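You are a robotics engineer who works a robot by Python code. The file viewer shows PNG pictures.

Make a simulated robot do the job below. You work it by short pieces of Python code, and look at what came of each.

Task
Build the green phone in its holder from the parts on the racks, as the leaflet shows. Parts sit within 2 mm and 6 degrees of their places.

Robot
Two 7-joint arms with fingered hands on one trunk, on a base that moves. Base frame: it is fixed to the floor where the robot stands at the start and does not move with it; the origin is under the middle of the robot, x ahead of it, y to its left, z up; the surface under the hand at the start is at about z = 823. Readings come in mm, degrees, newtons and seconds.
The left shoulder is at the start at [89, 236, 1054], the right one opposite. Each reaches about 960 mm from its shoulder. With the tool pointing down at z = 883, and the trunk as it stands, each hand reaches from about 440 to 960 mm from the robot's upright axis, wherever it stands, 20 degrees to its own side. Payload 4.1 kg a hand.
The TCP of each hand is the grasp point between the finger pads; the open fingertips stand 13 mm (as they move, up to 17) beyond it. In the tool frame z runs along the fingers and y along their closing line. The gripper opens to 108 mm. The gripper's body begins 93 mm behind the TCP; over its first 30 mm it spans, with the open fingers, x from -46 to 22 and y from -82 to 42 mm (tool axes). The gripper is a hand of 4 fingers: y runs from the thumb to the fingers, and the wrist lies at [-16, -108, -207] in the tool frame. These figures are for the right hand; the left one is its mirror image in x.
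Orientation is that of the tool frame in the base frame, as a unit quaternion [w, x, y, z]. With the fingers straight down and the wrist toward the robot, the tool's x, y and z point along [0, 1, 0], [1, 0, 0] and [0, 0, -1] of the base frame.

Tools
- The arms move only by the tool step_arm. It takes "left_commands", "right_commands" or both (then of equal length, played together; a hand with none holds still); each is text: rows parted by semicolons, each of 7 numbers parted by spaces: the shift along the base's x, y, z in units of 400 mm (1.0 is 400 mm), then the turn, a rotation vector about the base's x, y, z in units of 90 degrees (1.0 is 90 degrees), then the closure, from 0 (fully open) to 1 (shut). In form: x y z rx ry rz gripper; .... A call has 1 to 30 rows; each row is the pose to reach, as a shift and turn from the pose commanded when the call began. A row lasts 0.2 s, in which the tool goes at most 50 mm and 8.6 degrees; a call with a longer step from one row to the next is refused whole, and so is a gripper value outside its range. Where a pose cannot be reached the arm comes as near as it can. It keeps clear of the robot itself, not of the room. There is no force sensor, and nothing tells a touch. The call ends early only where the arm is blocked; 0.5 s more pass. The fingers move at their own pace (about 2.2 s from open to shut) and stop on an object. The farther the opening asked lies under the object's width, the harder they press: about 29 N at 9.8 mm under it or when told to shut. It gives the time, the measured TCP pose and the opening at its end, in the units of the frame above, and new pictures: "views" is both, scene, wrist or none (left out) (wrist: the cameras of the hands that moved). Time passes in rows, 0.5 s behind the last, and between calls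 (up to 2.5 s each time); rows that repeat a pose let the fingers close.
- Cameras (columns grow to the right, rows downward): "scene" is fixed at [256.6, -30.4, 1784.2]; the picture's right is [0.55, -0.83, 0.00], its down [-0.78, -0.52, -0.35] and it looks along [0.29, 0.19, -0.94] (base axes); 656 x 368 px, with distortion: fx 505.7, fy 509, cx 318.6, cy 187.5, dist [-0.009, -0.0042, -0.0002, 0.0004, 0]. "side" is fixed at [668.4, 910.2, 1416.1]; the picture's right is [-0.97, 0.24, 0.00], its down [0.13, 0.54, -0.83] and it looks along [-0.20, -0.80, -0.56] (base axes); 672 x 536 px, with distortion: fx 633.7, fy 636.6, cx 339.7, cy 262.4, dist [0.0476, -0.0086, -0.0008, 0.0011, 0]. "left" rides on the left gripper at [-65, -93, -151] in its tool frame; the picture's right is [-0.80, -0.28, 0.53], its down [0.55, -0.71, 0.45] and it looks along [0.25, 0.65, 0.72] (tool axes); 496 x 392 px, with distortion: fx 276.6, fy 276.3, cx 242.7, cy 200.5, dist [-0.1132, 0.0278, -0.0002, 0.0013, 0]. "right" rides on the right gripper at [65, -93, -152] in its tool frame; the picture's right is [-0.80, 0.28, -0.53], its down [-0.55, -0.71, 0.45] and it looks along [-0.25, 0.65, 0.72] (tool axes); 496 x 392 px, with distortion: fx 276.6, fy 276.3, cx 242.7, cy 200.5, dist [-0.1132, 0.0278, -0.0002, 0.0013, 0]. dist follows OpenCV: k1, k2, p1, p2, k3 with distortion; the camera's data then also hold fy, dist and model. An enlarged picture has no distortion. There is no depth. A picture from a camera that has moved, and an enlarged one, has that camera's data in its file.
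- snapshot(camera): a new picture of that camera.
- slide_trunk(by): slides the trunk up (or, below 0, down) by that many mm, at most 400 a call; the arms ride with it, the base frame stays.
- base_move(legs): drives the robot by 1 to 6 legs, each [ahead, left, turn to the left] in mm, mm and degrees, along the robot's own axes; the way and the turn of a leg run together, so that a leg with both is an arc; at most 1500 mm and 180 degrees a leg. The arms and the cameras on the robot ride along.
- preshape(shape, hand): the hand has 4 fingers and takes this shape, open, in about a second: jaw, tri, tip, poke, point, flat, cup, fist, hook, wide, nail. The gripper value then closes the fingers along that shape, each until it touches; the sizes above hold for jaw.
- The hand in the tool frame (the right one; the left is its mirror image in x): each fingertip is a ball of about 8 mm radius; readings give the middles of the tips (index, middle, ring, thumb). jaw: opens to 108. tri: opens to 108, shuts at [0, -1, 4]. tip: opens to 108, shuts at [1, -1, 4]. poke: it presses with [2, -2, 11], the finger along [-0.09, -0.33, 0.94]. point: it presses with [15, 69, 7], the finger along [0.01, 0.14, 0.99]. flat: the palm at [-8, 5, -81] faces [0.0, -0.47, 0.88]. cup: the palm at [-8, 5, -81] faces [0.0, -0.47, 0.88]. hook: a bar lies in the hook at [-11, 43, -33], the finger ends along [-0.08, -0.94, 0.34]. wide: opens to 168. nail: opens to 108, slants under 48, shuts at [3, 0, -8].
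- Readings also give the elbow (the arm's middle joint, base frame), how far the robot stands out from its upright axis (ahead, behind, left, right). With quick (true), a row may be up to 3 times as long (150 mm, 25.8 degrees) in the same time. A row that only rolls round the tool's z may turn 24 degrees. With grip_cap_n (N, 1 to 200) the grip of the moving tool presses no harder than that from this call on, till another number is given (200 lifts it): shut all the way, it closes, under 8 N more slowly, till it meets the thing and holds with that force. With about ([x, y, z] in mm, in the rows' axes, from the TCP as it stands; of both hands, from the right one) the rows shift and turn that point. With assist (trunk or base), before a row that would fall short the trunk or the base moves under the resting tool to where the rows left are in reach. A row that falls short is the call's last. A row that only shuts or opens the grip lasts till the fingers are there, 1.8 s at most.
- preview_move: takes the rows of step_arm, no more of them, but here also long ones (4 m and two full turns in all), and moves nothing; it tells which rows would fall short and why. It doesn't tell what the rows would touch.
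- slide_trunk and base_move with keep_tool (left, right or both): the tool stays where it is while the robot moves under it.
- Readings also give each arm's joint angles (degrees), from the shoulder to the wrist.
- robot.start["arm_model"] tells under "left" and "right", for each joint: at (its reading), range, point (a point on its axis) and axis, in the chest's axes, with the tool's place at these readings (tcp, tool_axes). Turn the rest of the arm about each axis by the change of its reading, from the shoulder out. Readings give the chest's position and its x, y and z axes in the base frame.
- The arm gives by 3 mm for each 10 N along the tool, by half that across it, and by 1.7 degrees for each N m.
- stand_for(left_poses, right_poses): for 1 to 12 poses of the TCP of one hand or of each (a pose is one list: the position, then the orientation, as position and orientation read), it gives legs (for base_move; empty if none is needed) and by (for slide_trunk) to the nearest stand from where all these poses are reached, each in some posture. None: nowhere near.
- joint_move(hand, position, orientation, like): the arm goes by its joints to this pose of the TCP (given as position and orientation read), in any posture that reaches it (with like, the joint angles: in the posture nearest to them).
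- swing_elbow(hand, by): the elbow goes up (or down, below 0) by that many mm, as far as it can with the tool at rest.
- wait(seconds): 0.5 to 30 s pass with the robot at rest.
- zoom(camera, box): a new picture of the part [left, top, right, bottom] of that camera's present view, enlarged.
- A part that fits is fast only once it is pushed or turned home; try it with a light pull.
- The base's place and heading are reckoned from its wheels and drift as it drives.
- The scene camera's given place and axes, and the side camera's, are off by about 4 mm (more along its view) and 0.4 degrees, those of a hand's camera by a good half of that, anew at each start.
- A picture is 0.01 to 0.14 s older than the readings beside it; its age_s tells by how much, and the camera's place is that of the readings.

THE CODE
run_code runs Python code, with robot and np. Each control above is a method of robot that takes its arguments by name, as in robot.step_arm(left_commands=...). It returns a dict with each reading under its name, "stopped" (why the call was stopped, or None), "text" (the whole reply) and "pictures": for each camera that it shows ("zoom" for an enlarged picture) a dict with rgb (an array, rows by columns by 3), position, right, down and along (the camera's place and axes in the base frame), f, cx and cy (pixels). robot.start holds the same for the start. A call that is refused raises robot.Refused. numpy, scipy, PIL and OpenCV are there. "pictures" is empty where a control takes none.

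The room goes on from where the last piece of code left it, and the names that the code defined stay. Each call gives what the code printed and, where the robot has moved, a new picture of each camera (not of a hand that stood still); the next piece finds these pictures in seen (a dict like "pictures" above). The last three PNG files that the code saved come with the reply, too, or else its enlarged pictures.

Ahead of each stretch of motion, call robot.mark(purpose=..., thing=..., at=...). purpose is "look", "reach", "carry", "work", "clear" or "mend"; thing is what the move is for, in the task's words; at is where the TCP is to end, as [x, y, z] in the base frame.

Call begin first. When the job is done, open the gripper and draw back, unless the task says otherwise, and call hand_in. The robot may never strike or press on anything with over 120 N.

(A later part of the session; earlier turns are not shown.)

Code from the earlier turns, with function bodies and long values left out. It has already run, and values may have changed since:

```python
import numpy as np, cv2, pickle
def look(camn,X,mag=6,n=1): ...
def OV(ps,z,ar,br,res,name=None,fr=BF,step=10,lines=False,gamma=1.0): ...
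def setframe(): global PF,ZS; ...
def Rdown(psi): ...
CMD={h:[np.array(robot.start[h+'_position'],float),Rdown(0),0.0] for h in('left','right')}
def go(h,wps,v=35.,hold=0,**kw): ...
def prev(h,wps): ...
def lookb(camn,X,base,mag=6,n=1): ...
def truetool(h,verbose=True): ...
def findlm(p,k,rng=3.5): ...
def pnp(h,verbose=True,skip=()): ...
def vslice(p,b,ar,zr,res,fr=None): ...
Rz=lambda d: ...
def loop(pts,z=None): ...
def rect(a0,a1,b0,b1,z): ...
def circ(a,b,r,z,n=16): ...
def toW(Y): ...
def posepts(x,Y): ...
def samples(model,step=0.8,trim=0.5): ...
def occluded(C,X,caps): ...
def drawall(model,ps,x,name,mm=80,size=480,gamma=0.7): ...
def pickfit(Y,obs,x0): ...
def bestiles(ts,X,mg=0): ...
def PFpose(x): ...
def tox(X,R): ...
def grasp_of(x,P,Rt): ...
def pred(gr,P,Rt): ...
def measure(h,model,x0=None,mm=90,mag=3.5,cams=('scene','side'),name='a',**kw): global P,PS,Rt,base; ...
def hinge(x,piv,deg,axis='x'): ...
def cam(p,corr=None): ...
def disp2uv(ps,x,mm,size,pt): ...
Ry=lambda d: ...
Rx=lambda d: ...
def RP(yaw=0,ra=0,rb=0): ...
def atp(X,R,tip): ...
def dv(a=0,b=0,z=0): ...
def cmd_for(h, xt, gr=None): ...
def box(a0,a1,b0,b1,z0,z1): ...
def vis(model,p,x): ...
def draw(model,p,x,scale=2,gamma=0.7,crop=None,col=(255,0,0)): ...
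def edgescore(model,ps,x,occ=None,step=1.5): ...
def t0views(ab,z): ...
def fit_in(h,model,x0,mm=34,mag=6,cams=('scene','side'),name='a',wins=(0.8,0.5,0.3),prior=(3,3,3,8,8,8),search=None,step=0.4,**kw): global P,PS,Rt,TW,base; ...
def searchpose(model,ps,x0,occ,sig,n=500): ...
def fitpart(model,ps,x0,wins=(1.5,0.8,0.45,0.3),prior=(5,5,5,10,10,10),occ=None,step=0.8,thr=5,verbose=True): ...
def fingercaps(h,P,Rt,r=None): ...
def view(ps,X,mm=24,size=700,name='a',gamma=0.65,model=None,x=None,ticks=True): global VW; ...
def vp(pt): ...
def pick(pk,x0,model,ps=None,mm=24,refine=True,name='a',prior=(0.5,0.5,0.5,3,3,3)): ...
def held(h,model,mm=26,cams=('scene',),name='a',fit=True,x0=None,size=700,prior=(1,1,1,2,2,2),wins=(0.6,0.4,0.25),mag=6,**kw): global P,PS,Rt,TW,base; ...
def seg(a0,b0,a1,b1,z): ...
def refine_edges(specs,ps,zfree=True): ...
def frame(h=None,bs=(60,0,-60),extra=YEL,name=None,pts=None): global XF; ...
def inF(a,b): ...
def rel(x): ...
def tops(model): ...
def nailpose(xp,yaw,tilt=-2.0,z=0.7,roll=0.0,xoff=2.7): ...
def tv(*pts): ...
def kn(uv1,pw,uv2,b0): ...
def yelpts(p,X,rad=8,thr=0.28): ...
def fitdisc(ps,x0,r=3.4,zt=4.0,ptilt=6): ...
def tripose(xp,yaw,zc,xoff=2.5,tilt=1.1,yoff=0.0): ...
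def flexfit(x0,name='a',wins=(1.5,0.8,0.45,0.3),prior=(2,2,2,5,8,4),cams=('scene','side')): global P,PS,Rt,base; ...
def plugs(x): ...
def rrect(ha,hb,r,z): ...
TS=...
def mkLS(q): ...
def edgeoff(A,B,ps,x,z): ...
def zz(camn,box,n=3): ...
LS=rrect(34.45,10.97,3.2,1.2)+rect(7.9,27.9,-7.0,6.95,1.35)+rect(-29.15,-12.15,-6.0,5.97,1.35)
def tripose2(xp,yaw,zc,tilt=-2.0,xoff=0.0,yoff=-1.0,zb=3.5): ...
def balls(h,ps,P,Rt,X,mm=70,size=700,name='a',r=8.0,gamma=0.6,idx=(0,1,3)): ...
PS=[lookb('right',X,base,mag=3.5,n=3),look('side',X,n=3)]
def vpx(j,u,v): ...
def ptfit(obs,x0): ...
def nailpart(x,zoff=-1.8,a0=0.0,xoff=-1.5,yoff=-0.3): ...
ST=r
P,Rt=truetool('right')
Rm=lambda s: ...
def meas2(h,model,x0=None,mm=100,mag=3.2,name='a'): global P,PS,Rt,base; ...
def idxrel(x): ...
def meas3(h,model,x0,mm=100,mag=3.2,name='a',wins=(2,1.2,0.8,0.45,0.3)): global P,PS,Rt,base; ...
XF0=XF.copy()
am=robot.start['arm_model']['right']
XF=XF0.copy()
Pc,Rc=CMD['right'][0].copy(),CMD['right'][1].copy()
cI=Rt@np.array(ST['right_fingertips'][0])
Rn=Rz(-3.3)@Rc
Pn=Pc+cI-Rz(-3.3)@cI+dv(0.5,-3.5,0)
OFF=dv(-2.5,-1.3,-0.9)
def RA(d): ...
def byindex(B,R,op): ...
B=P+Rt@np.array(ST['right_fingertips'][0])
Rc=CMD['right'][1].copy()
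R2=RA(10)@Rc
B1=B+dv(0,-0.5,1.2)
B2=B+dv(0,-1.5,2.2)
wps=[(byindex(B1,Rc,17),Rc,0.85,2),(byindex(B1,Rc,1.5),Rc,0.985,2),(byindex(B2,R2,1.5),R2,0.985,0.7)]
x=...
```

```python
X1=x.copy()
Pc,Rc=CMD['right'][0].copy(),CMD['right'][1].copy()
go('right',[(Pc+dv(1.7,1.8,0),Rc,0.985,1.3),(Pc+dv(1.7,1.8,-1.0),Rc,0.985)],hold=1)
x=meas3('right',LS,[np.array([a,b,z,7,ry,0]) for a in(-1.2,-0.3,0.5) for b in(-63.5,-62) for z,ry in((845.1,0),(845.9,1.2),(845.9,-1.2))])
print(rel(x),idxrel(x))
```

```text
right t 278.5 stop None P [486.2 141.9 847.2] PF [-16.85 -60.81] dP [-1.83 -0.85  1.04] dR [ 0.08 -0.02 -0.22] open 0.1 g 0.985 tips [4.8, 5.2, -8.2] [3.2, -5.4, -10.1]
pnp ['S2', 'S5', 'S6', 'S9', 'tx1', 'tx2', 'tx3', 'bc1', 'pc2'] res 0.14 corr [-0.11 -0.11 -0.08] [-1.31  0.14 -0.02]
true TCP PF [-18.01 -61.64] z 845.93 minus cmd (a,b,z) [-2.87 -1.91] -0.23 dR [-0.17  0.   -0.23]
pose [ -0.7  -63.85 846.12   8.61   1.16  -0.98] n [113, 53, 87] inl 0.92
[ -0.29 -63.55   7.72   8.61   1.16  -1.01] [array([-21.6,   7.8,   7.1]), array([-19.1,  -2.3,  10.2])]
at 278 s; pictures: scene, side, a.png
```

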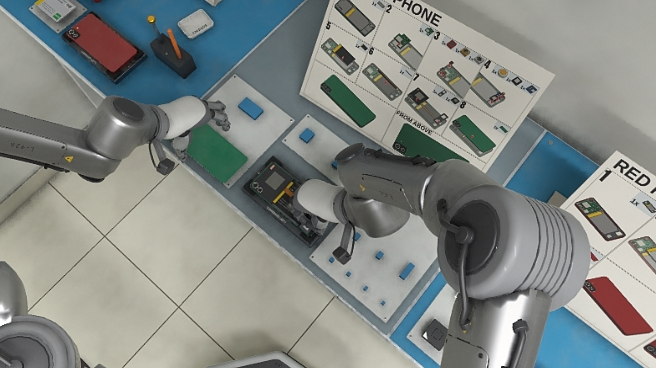

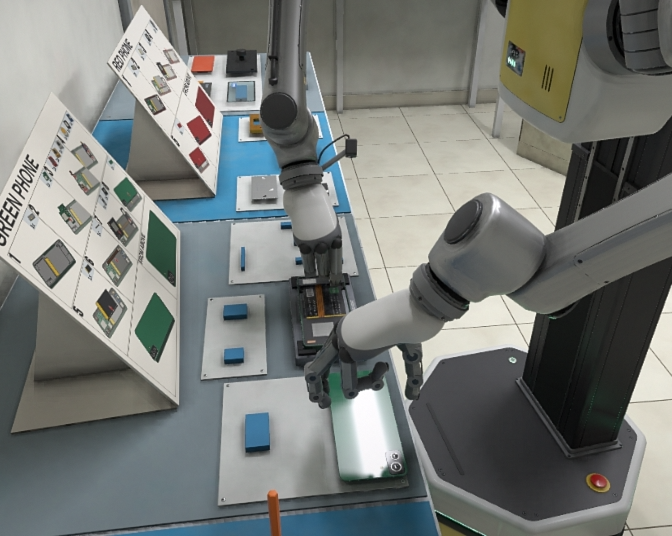

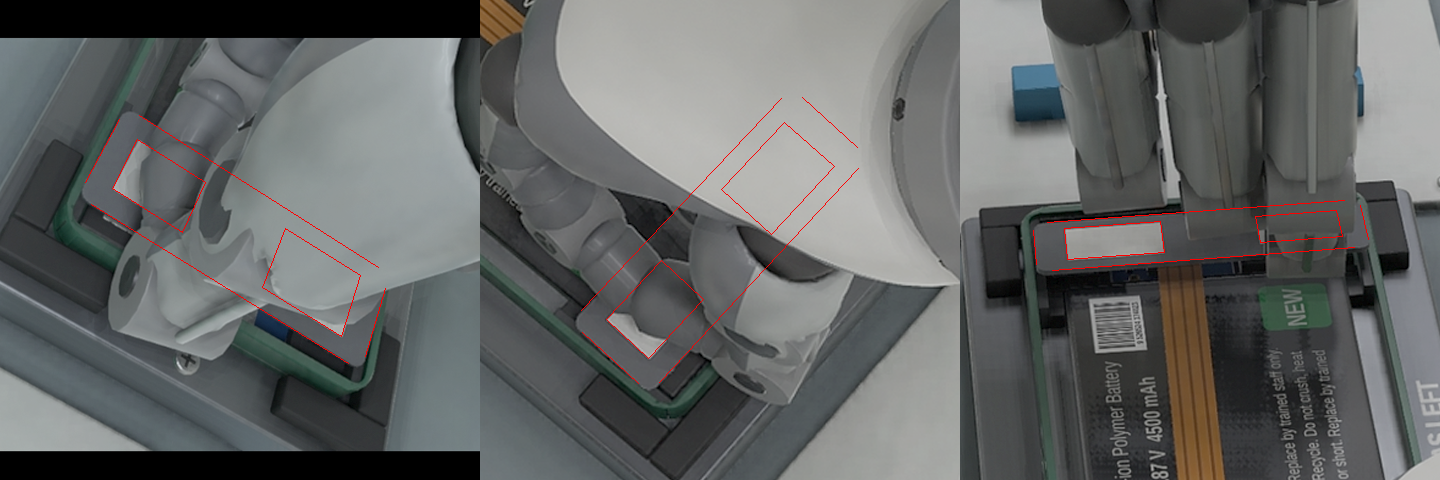

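```python
Pc,Rc=CMD['right'][0].copy(),CMD['right'][1].copy()
go('right',[(Pc+dv(0.7,0,0),Rc,0.985),(Pc+dv(0.7,0,-0.8),Rc,0.985)],hold=1)
x=meas3('right',LS,[np.array([a,b,z,8.5,ry,-0.5]) for a in(-0.6,0.1) for b in(-63.8,-63) for z,ry in((845.3,0),(846.0,1.2),(846.0,-1.2))])
print(rel(x),idxrel(x))
def corners(x,ha=34.45,hb=10.97):
    for q in [(-ha,-hb,0),(-ha,hb,0),(ha,-hb,0),(ha,hb,0)]:
        Q=posepts(x,np.array([q],float))[0]; print(q[:2],(Rz(-XF[5])@np.r_[PF.l(Q)-XF[:2],0])[:2],'%.2f'%Q[2])
corners(x)
```

```text
right t 279.6 stop None P [486.6 141.8 845. ] PF [-16.44 -60.86] dP [-2.12 -0.87 -0.36] dR [ 0.08 -0.02 -0.22] open 0.1 g 0.985 tips [4.8, 5.2, -8.2] [3.2, -5.4, -10.1]
pnp ['S2', 'S5', 'S6', 'S9', 'tx1', 'tx2', 'tx3', 'bc1', 'pc2'] res 0.17 corr [-0.12 -0.09 -0.07] [-1.23  0.03  0.03]
true TCP PF [-17.8  -61.65] z 845.47 minus cmd (a,b,z) [-3.36 -1.92] 0.11 dR [-0.17  0.02 -0.2 ]
pose [ -0.53 -63.83 845.83   7.33   1.11  -0.88] n [114, 53, 84] inl 0.90
[ -0.11 -63.53   7.43   7.33   1.11  -0.91] [array([-21.5,   7.6,   7.2]), array([-19. ,  -2.6,  10. ])]
(-34.45, -10.97) [-34.75 -73.86] 845.09
(-34.45, 10.97) [-34.35 -52.1 ] 847.89
(34.45, -10.97) [ 34.13 -74.96] 843.76
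(34.45, 10.97) [ 34.53 -53.2 ] 846.56
at 280 s; pictures: scene, side, a.png
```

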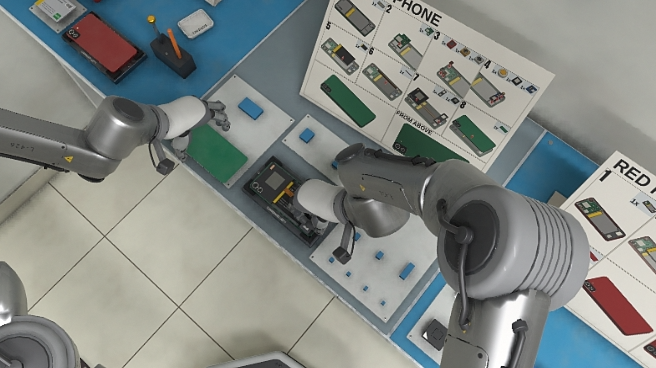

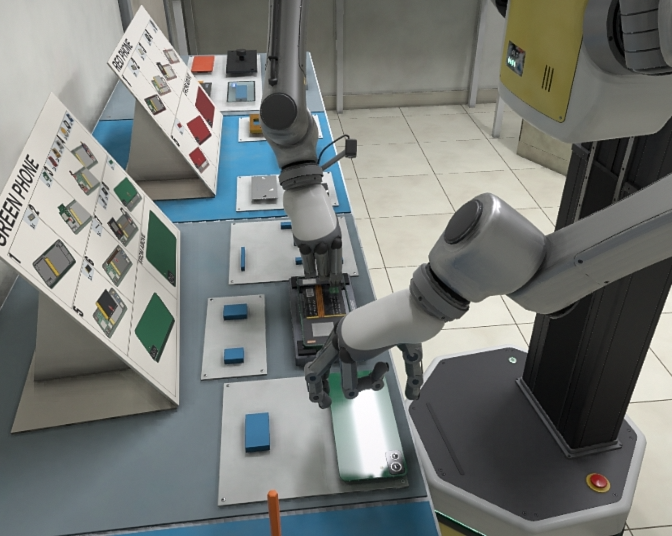

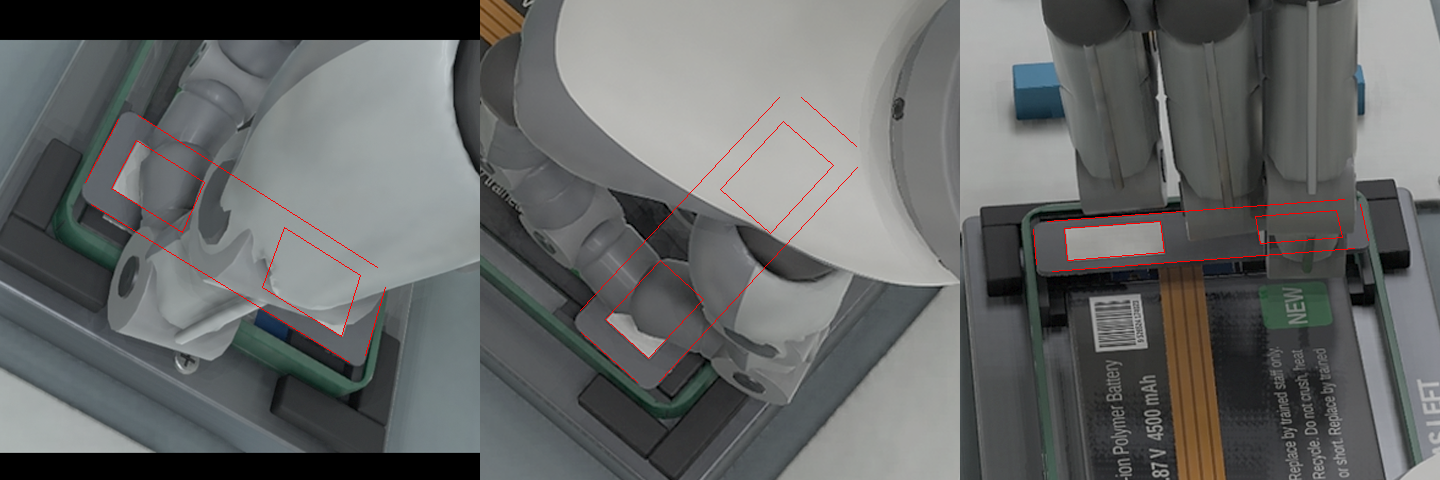

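```python
Pc,Rc=CMD['right'][0].copy(),CMD['right'][1].copy()
go('right',[(Pc+dv(1.5,0,0),Rc,0.985,0.8),(Pc+dv(1.5,0,-0.5),Rc,0.985)],hold=1)
x=meas3('right',LS,[np.array([a,b,z,rx,ry,-0.5]) for a in(-0.4,0.1) for b in(-63.8,-63) for z,rx,ry in((845.0,6,0),(845.8,7,1.1))])
print(rel(x),idxrel(x)); corners(x)
```

```text
right t 280.9 stop None P [488.5 140.5 845.4] PF [-14.39 -61.91] dP [-1.71 -1.98  0.54] dR [ 0.08 -0.02 -0.22] open 0.1 g 0.985 tips [4.8, 5.2, -8.2] [3.2, -5.4, -10.1]
pnp ['S2', 'S5', 'S6', 'S9', 'tx1', 'tx2', 'tx3', 'bc1', 'pc2'] res 0.18 corr [-0.18 -0.12 -0.09] [-0.95 -0.36  0.4 ]
true TCP PF [-16.36 -61.02] z 844.62 minus cmd (a,b,z) [-3.42 -1.29] -0.25 dR [-0.15 -0.04 -0.19]
pose [  0.82 -63.52 844.99   4.58   0.44  -1.54] n [109, 52, 82] inl 0.86
[  1.24 -63.22   6.59   4.58   0.44  -1.57] [array([-21.4,   7.4,   7.8]), array([-18.8,  -3. ,  10. ])]
(-34.45, -10.97) [-33.5 -73.2] 844.38
(-34.45, 10.97) [-32.89 -51.34] 846.13
(34.45, -10.97) [ 35.37 -75.09] 843.85
(34.45, 10.97) [ 35.98 -53.23] 845.60
at 281 s; pictures: scene, side, a.png
```

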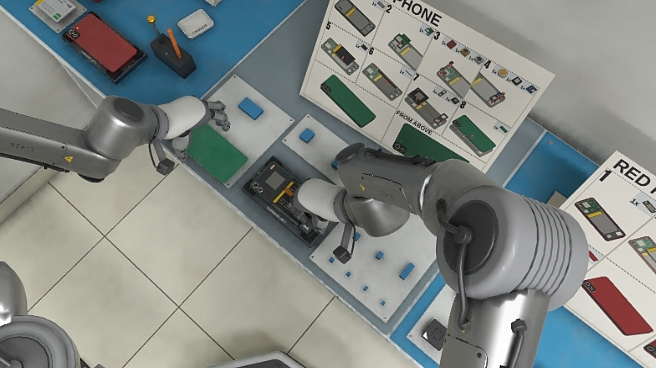

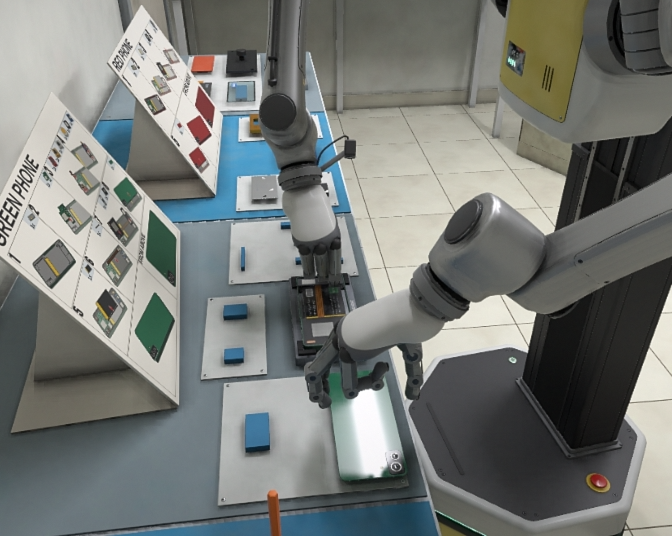

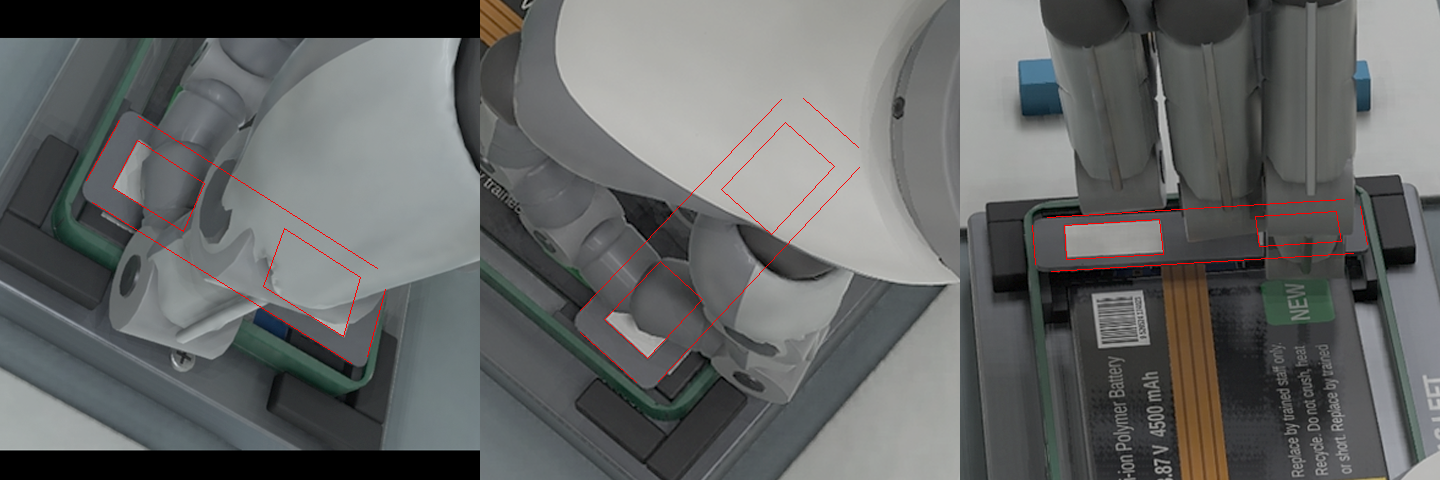

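```python
Pc,Rc=CMD['right'][0].copy(),CMD['right'][1].copy()
go('right',[(Pc+dv(-0.8,0,-3.2),Rc,0.985,1.7),(None,None,None),(Pc+dv(-0.8,0.7,-3.2),Rc,0.95),(Pc+dv(-0.8,1.4,-3.2),Rc,0.915),(Pc+dv(-0.8,2.0,-3.2),Rc,0.88)],hold=2)
x=meas3('right',LS,[np.array([a,b,z,rx,0,yw]) for a in(0.3,) for b in(-67,-65,-63,-60,-57,-55) for z,rx in((843.8,0),(844.6,4)) for yw in(0,-2.5)])
frame('right',bs=(60,0,-60),extra=[],pts=[(-33,-20),(-25,-78),(25,-78),(-33,30)])
print(rel(x),idxrel(x)); corners(x)
```

```text
right t 283.6 stop None P [487.8 145.2 845.7] PF [-15.68 -57.33] dP [-1.87  0.64  4.04] dR [ 0.08 -0.02 -0.22] open 16.2 g 0.880 tips [2.5, 14.8, -7.8] [1.1, -16.3, -10.4]
pnp ['S2', 'S5', 'S6', 'S9', 'tx1', 'tx2', 'tx3', 'pc2'] res 0.11 corr [-0.18 -0.15 -0.03] [-0.09 -1.12 -1.07]
true TCP PF [-17.16 -58.16] z 844.19 minus cmd (a,b,z) [-3.42 -0.43] 2.53 dR [-0.14 -0.06 -0.24]
pose [  0.46 -67.09 843.96   0.55   0.26   0.08] n [111, 107, 80] inl 0.92
pose [  0.3   -0.33 838.4   -0.    -0.     0.16] n [444, 526, 281, 217, 65, 18, 246] inl 0.89
[ -0.03 -66.76   5.56   0.55   0.26  -0.08] [array([-19.9,  23.5,   8.3]), array([-16.6,  -7.5,  10.3])]
(-34.45, -10.97) [-34.49 -77.69] 844.01
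(-34.45, 10.97) [-34.46 -55.75] 844.22
(34.45, -10.97) [ 34.41 -77.78] 843.70
(34.45, 10.97) [ 34.44 -55.84] 843.91
at 284 s; pictures: scene, right, side, a.png
```

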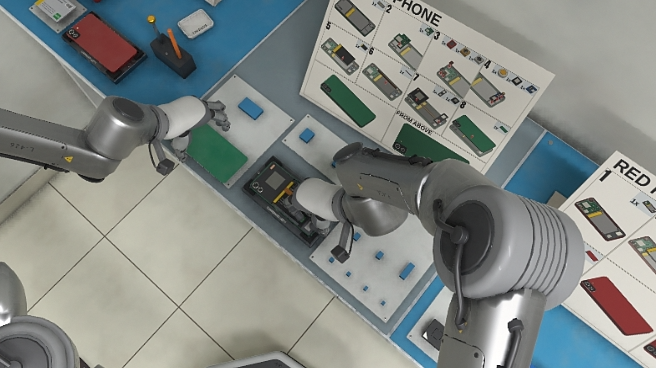

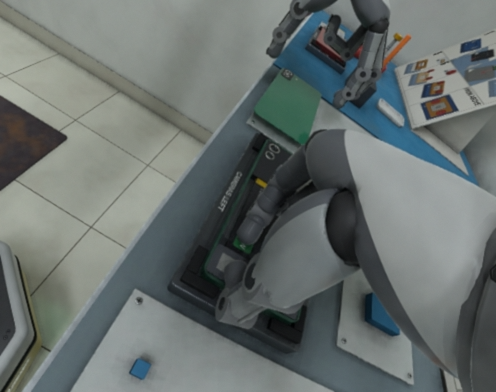

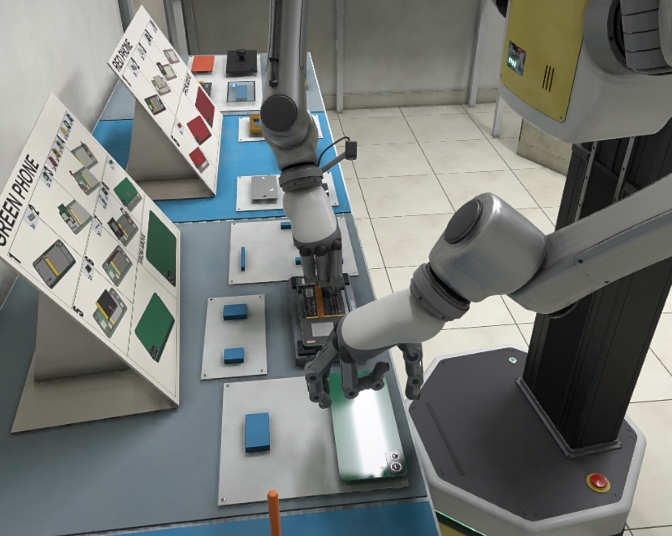

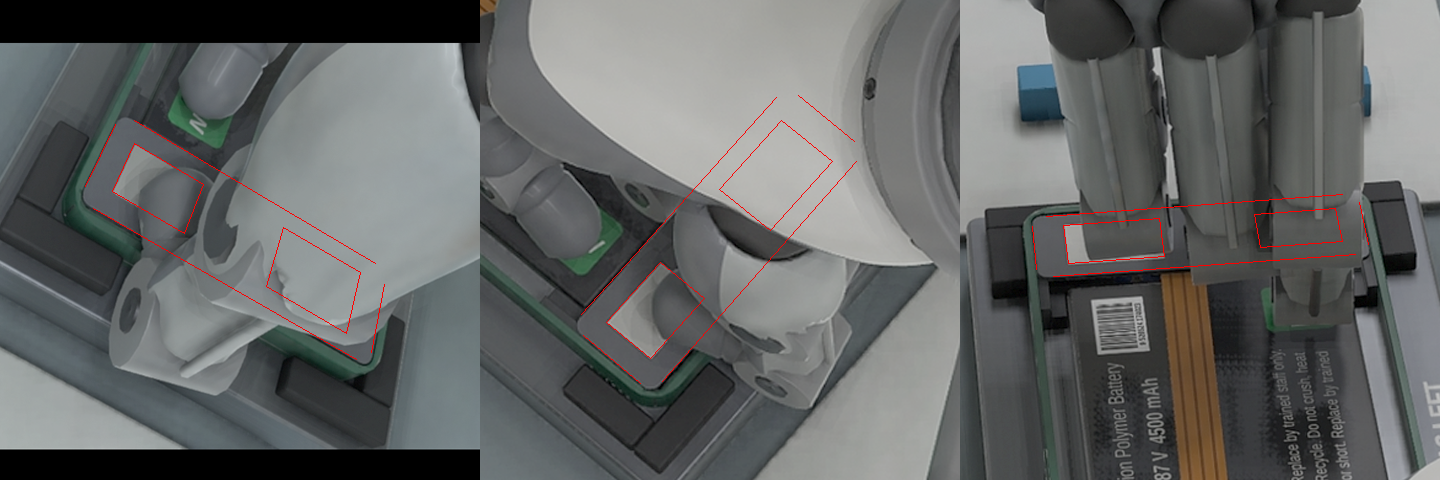

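```python
X1=x.copy(); r1=rel(x)
Pc,Rc=CMD['right'][0].copy(),CMD['right'][1].copy()
robot.mark(purpose='work',thing='lower shield',at=[float(v) for v in Pc+dv(0,-2.5,0.5)])
go('right',[(Pc+dv(0,-2.5,0.5),Rc,0.88,1.3)],hold=1)
x=meas3('right',LS,[X1+[0,d,0,0,0,0] for d in(0,-0.8)])
frame('right',bs=(60,0,-60),extra=[],pts=[(-33,-20),(-25,-78),(25,-78),(-33,30)])
print(r1,rel(x),idxrel(x)); corners(x)
```

```text
right t 284.3 stop None P [485.6 142.3 846.5] PF [-17.49 -60.49] dP [-3.75  0.22  4.34] dR [ 0.08 -0.02 -0.22] open 12.6 g 0.880 tips [2.5, 14.8, -7.8] [1.4, -14.5, -9.2]
pnp ['S2', 'S5', 'S6', 'S9', 'tx1', 'tx2', 'tx3', 'bc1', 'pc2'] res 0.15 corr [-0.2  -0.01 -0.02] [-1.91 -0.99 -0.16]
true TCP PF [-16.87 -60.03] z 844.85 minus cmd (a,b,z) [-3.13  0.2 ] 2.69 dR [-0.18 -0.12 -0.27]
pose [  0.41 -67.67 843.99  -0.13   0.11   0.13] n [118, 104, 86] inl 0.93
pose [  0.29  -0.37 838.4   -0.    -0.     0.15] n [449, 531, 283, 214, 68, 23, 252] inl 0.86
[ -0.03 -66.76   5.56   0.55   0.26  -0.08] [ -0.06 -67.29   5.59  -0.13   0.11  -0.03] [array([-19.5,  22.2,   9.3]), array([-16.8,  -7.1,   9.8])]
(-34.45, -10.97) [-34.51 -78.25] 844.08
(-34.45, 10.97) [-34.5  -56.31] 844.03
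(34.45, -10.97) [ 34.39 -78.28] 843.95
(34.45, 10.97) [ 34.4  -56.34] 843.90
at 284 s; pictures: scene, right, side, a.png
```

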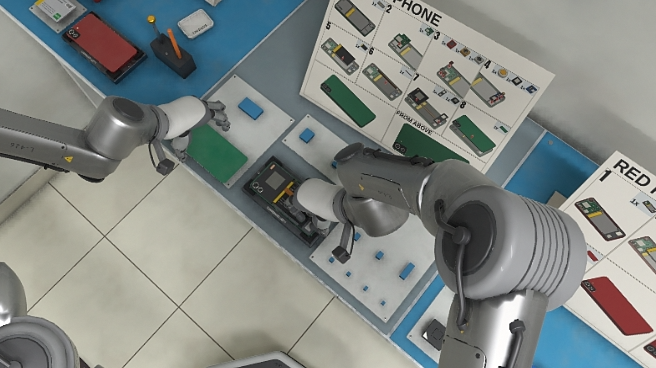

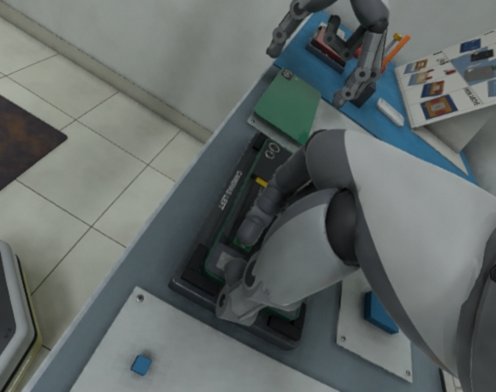

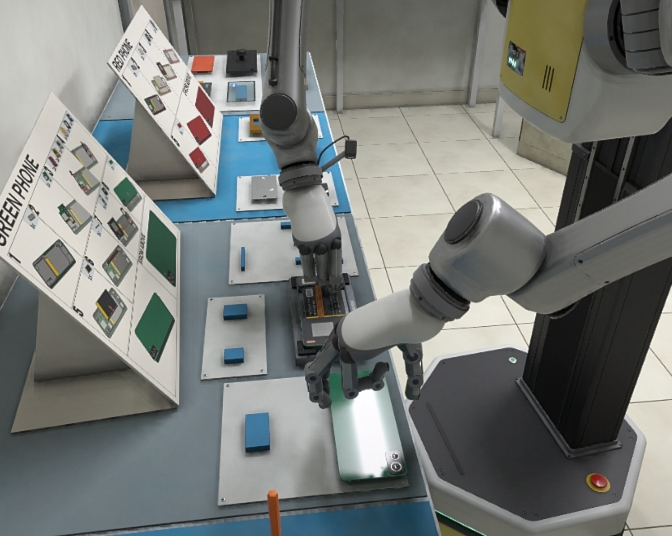

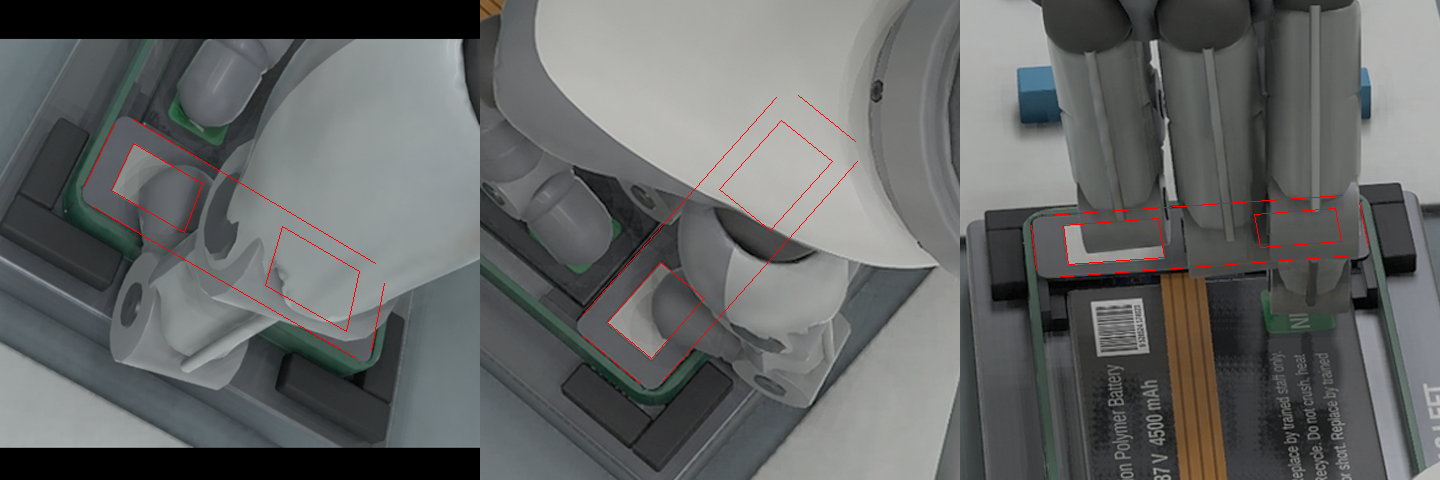

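```python
X1=x.copy()
Pc,Rc=CMD['right'][0].copy(),CMD['right'][1].copy()
Rn=RA(2)@Rc
Bp=PF.w(*inF(1.0,-66.0),845.3+8.8)
Pp=Bp-Rn@np.array([2.5,14.8,-7.6])-OFF
print(PF.l(Pp),Pp[2],Pc[2])
robot.mark(purpose='work',thing='lower shield',at=[float(v) for v in Pp])
go('right',[(Pc+dv(0,0,9),Rc,0.88,5),(Pp+dv(0,0,5),Rn,0.88,12),(Pp+dv(0,0,-2.8),Rn,0.88,2.7)],hold=2)
x=meas3('right',LS,[X1+[0,0,d,0,0,0] for d in(0,-0.3)])
frame('right',bs=(60,0,-60),extra=[],pts=[(-33,-20),(-25,-78),(25,-78),(-33,30)])
print(rel(x),idxrel(x)); corners(x)
```

```text
[  6.32 -79.25] 846.2641233259392 842.1641060814525
right t 286.4 stop None P [505.8 119.4 845.7] PF [  5.45 -80.65] dP [-1.05 -1.27  2.24] dR [ 0.05  0.16 -0.22] open 13.8 g 0.880 tips [1.3, 15.6, -8.0] [1.0, -14.9, -8.7]
pnp ['S2', 'S5', 'S6', 'S7', 'S9', 'tx1', 'tx2', 'tx3', 'pc2'] res 0.16 corr [-0.17 -0.1  -0.13] [-1.93 -1.08 -0.56]
true TCP PF [  4.   -81.25] z 844.48 minus cmd (a,b,z) [-2.32 -2.  ] 1.01 dR [-0.07  0.14 -0.29]
pose [  0.41 -67.81 843.78   0.06  -0.    -0.2 ] n [186, 189, 249] inl 0.92
pose [  0.17  -0.53 838.4   -0.02  -0.     0.1 ] n [516, 664, 423, 353, 111, 32, 351] inl 0.89
[  0.12 -67.28   5.38   0.06  -0.    -0.29] [array([2.5, 1.6, 9.7]), array([  4.6, -28.8,   8.6])]
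(-34.45, -10.97) [-34.39 -78.07] 843.76
(-34.45, 10.97) [-34.27 -56.14] 843.79
(34.45, -10.97) [ 34.51 -78.43] 843.77
(34.45, 10.97) [ 34.63 -56.49] 843.79
at 286 s; pictures: scene, right, side, a.png
```

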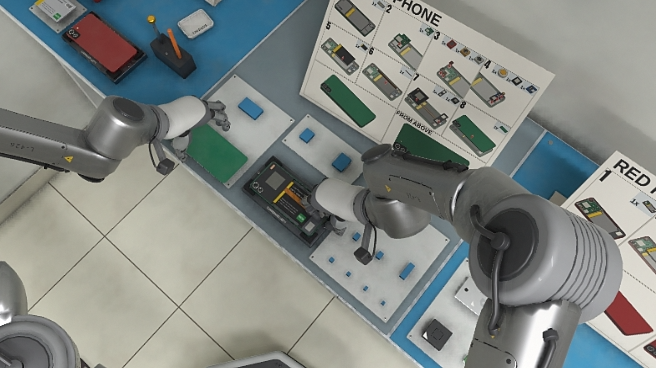

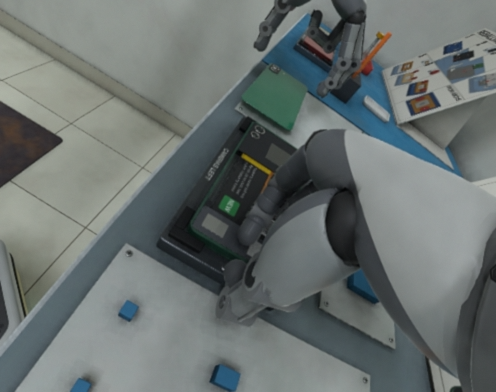

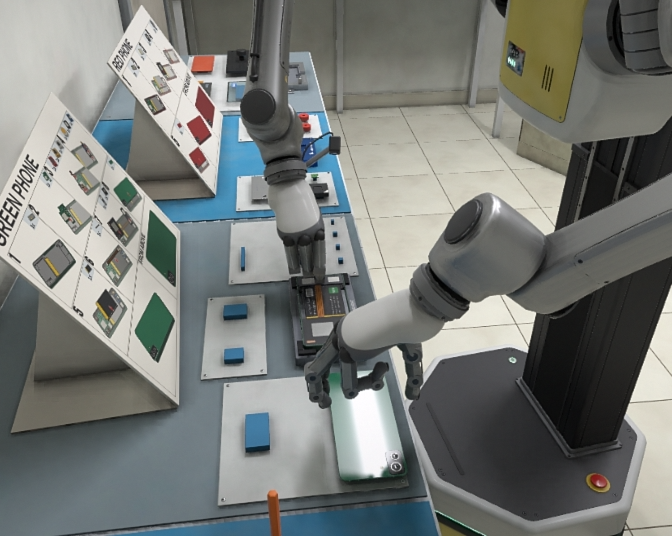

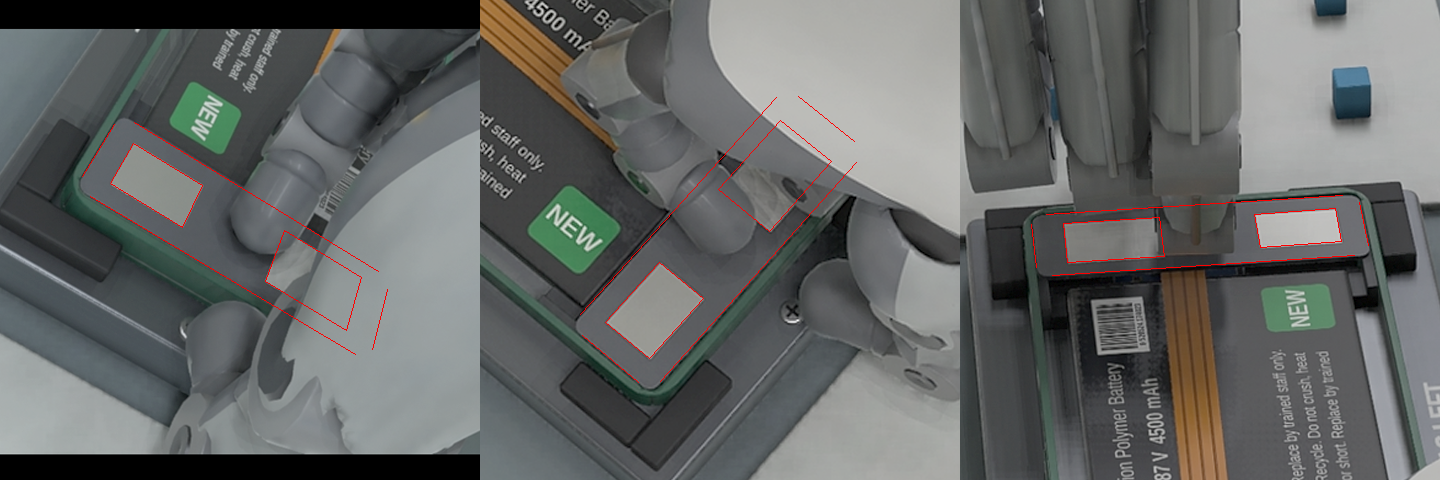

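```python
X1=x.copy(); r1=rel(x)
Pc,Rc=CMD['right'][0].copy(),CMD['right'][1].copy()
go('right',[(Pc+dv(0,3.0,0),Rc,0.88,1.5)],hold=1)
x=meas3('right',LS,[X1+[0,d,0,0,0,0] for d in(0,1,2)])
frame('right',bs=(60,0,-60),extra=[],pts=[(-33,-20),(-25,-78),(25,-78),(-33,30)])
print(r1,rel(x),idxrel(x))
```

```text
right t 287.5 stop None P [506.3 123.5 845.8] PF [  5.42 -76.52] dP [-0.93 -0.15  2.34] dR [ 0.05  0.16 -0.22] open 11.5 g 0.880 tips [3.2, 11.6, -7.8] [1.0, -14.9, -8.7]
pnp ['S2', 'S5', 'S6', 'S9', 'tx1', 'tx2', 'tx3', 'pc2'] res 0.18 corr [-0.06 -0.04 -0.12] [-2.26  0.76  0.45]
true TCP PF [  4.41 -78.06] z 844.29 minus cmd (a,b,z) [-1.91 -1.81] 0.83 dR [-0.12  0.18 -0.29]
pose [  0.46 -67.78 843.8    0.13   0.02  -0.16] n [181, 191, 230] inl 0.90
pose [  0.21  -0.53 838.4   -0.01  -0.     0.11] n [506, 658, 414, 344, 101, 29, 367] inl 0.88
[  0.12 -67.28   5.38   0.06  -0.    -0.29] [  0.12 -67.25   5.4    0.13   0.02  -0.27] [array([1.2, 0.7, 9.3]), array([  4.9, -25.6,   8.4])]
at 287 s; pictures: scene, right, side, a.png
```

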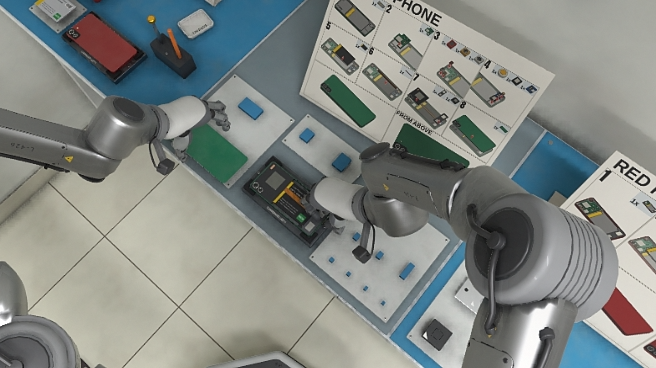

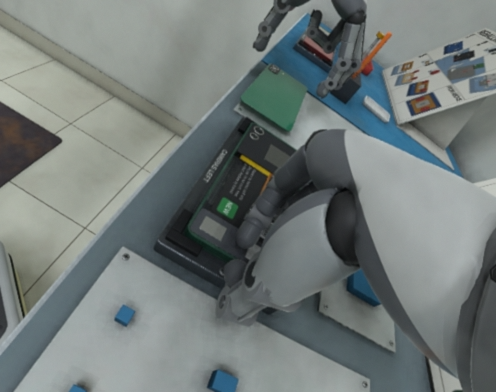

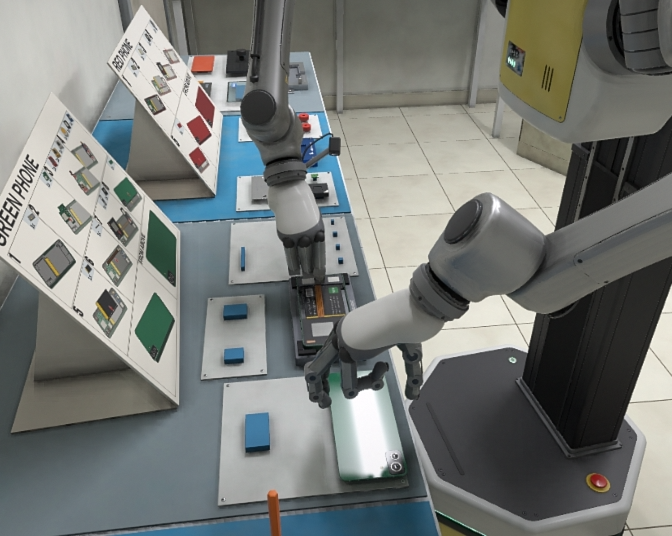

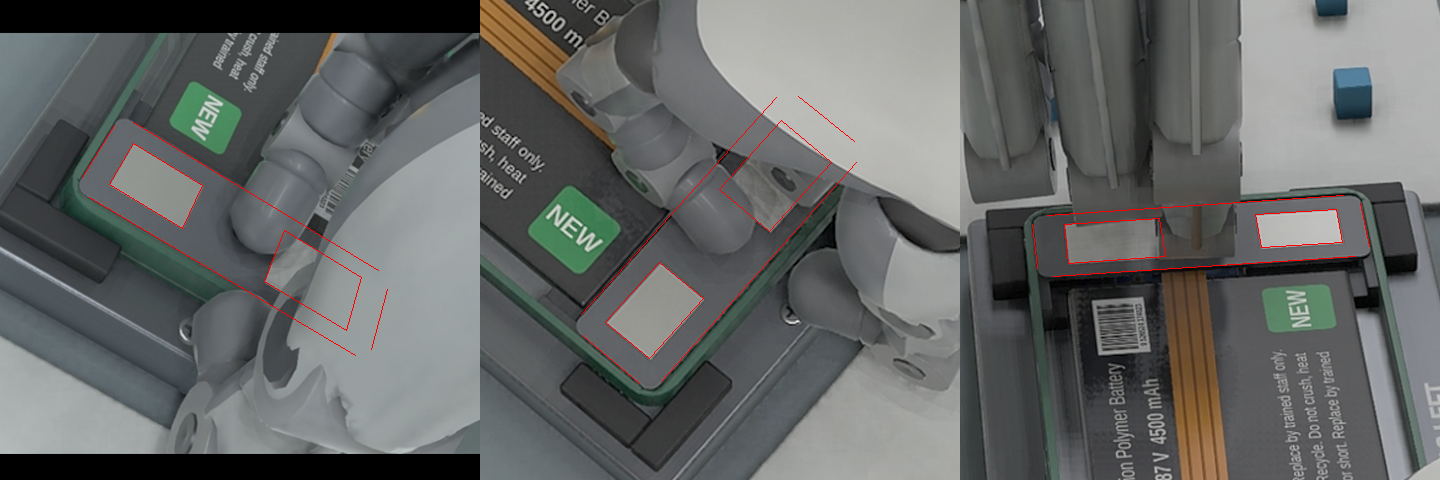

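```python
XLS=x.copy()
Pc,Rc=CMD['right'][0].copy(),CMD['right'][1].copy()
Pk=PF.w(25,-300,960); Rk=Rz(PF.ang+55)@Rdown(0)
wps=[(Pc+dv(0,-2.5,2),Rc,0.88,4),(Pc+dv(0,-6,22),Rc,0.88,12),(Pc+dv(4,-45,65),Rc,0.7),(Pk,Rk,0.0,42)]
prev('right',wps)
robot.mark(purpose='clear',thing='lower shield',at=[float(v) for v in Pk])
go('right',wps)
```

```text
every row is in reach
right fingertips at the last pose, as now bent (base frame): [[501.0, -91.0, 968.0], [500.0, -111.0, 1012.0], [510.0, -126.0, 1020.0], [485.0, -112.0, 969.0]]
right t 290.3 stop None P [ 494.7 -101.5  961.6] PF [  22.4  -301.18] dP [-2.73 -0.84  1.6 ] dR [-0.    0.   -0.03] open 62.1 g 0.000 tips [0.0, 40.3, 1.7] [-5.3, -45.3, 1.0]
at 291 s; pictures: scene, right, side
```

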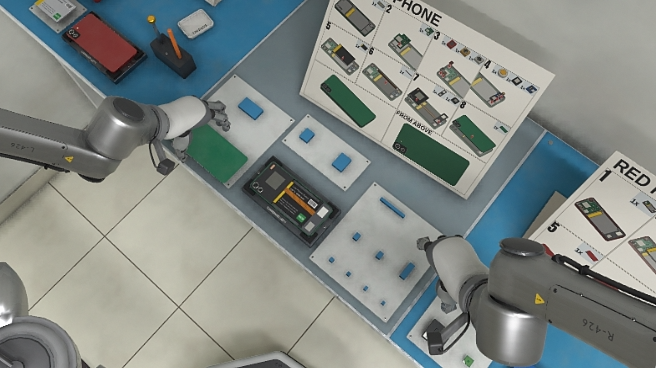

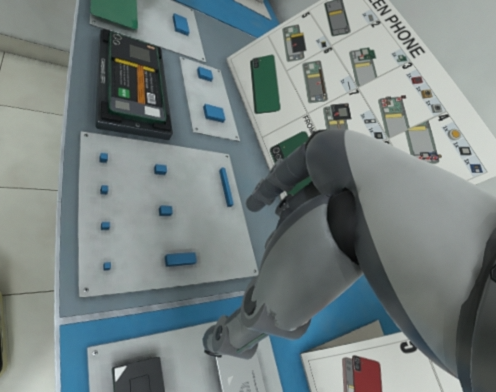

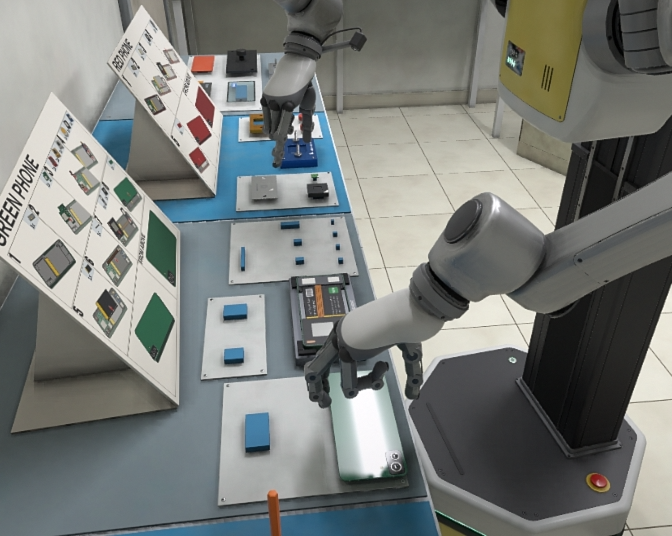

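```python
base=pnp('left');P,Rt=truetool('left')
frame('left',bs=(60,0,-60),extra=[],pts=[(-33,60),(33,60),(-33,0)])
sc=[look('scene',PF.w(0,b,844),n=3) for b in(55,0,-55)]
baseR=pnp('right')
x=fitpart(TS,[sc[0],lookb('left',PF.w(0,50,845),base,mag=4,n=2)],[*inF(-0.3,49.8),843.8,0,0,0]); print('top',rel(x))
x=fitpart(LS,[sc[2],look('side',PF.w(0,-67,845),n=2),lookb('right',PF.w(0,-67,845),baseR,mag=5,n=2)],[*inF(0.1,-67.3),843.8,0,0,0]); print('low',rel(x))
OV(sc,844.5,(-50,50),(-95,95),0.13,name='a',fr=PF,step=10,gamma=0.6)
Xc=PF.w(-26,205,835)
PC=[lookb('left',PF.w(-26,165,835),base,mag=2.2,n=2),look('side',Xc,mag=3.5,n=2),look('scene',Xc,mag=4,n=2)]
view(PC,Xc,mm=190,size=620,name='b',gamma=0.6)
```

```text
pnp ['S0', 'S1', 'S2', 'S3', 'S4', 'S6', 'H1'] res 0.16 corr [ 0.14  0.12 -0.06] [ 1.99 -1.36 -1.52]
true TCP PF [-31.46 200.92] z 878.57 minus cmd (a,b,z) [-4.87 -1.89] 0.68 dR [-0.08  0.03 -0.05]
pose [  0.26  -0.31 838.4   -0.    -0.     0.09] n [593, 807, 561, 240, 282] inl 0.86
pnp ['H2', 'S10', 'S2', 'S5', 'S6', 'S7', 'S8', 'S9', 'tx1', 'tx2', 'tx3', 'po1', 'pc1', 'pc2'] res 0.17 corr [-0.19 -0.12 -0.09] [-0.42  0.08 -0.96]
pose [  0.07  49.53 843.69   0.08  -0.03   0.04] n [476, 456] inl 0.79
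top [-0.11 49.84  5.29  0.08 -0.03 -0.05]
pose [  0.46 -67.72 843.85   0.36   0.08  -0.28] n [332, 332, 331] inl 0.90
low [  0.1  -67.41   5.45   0.36   0.08  -0.37]
at 291 s; pictures: a.png, b.png
```

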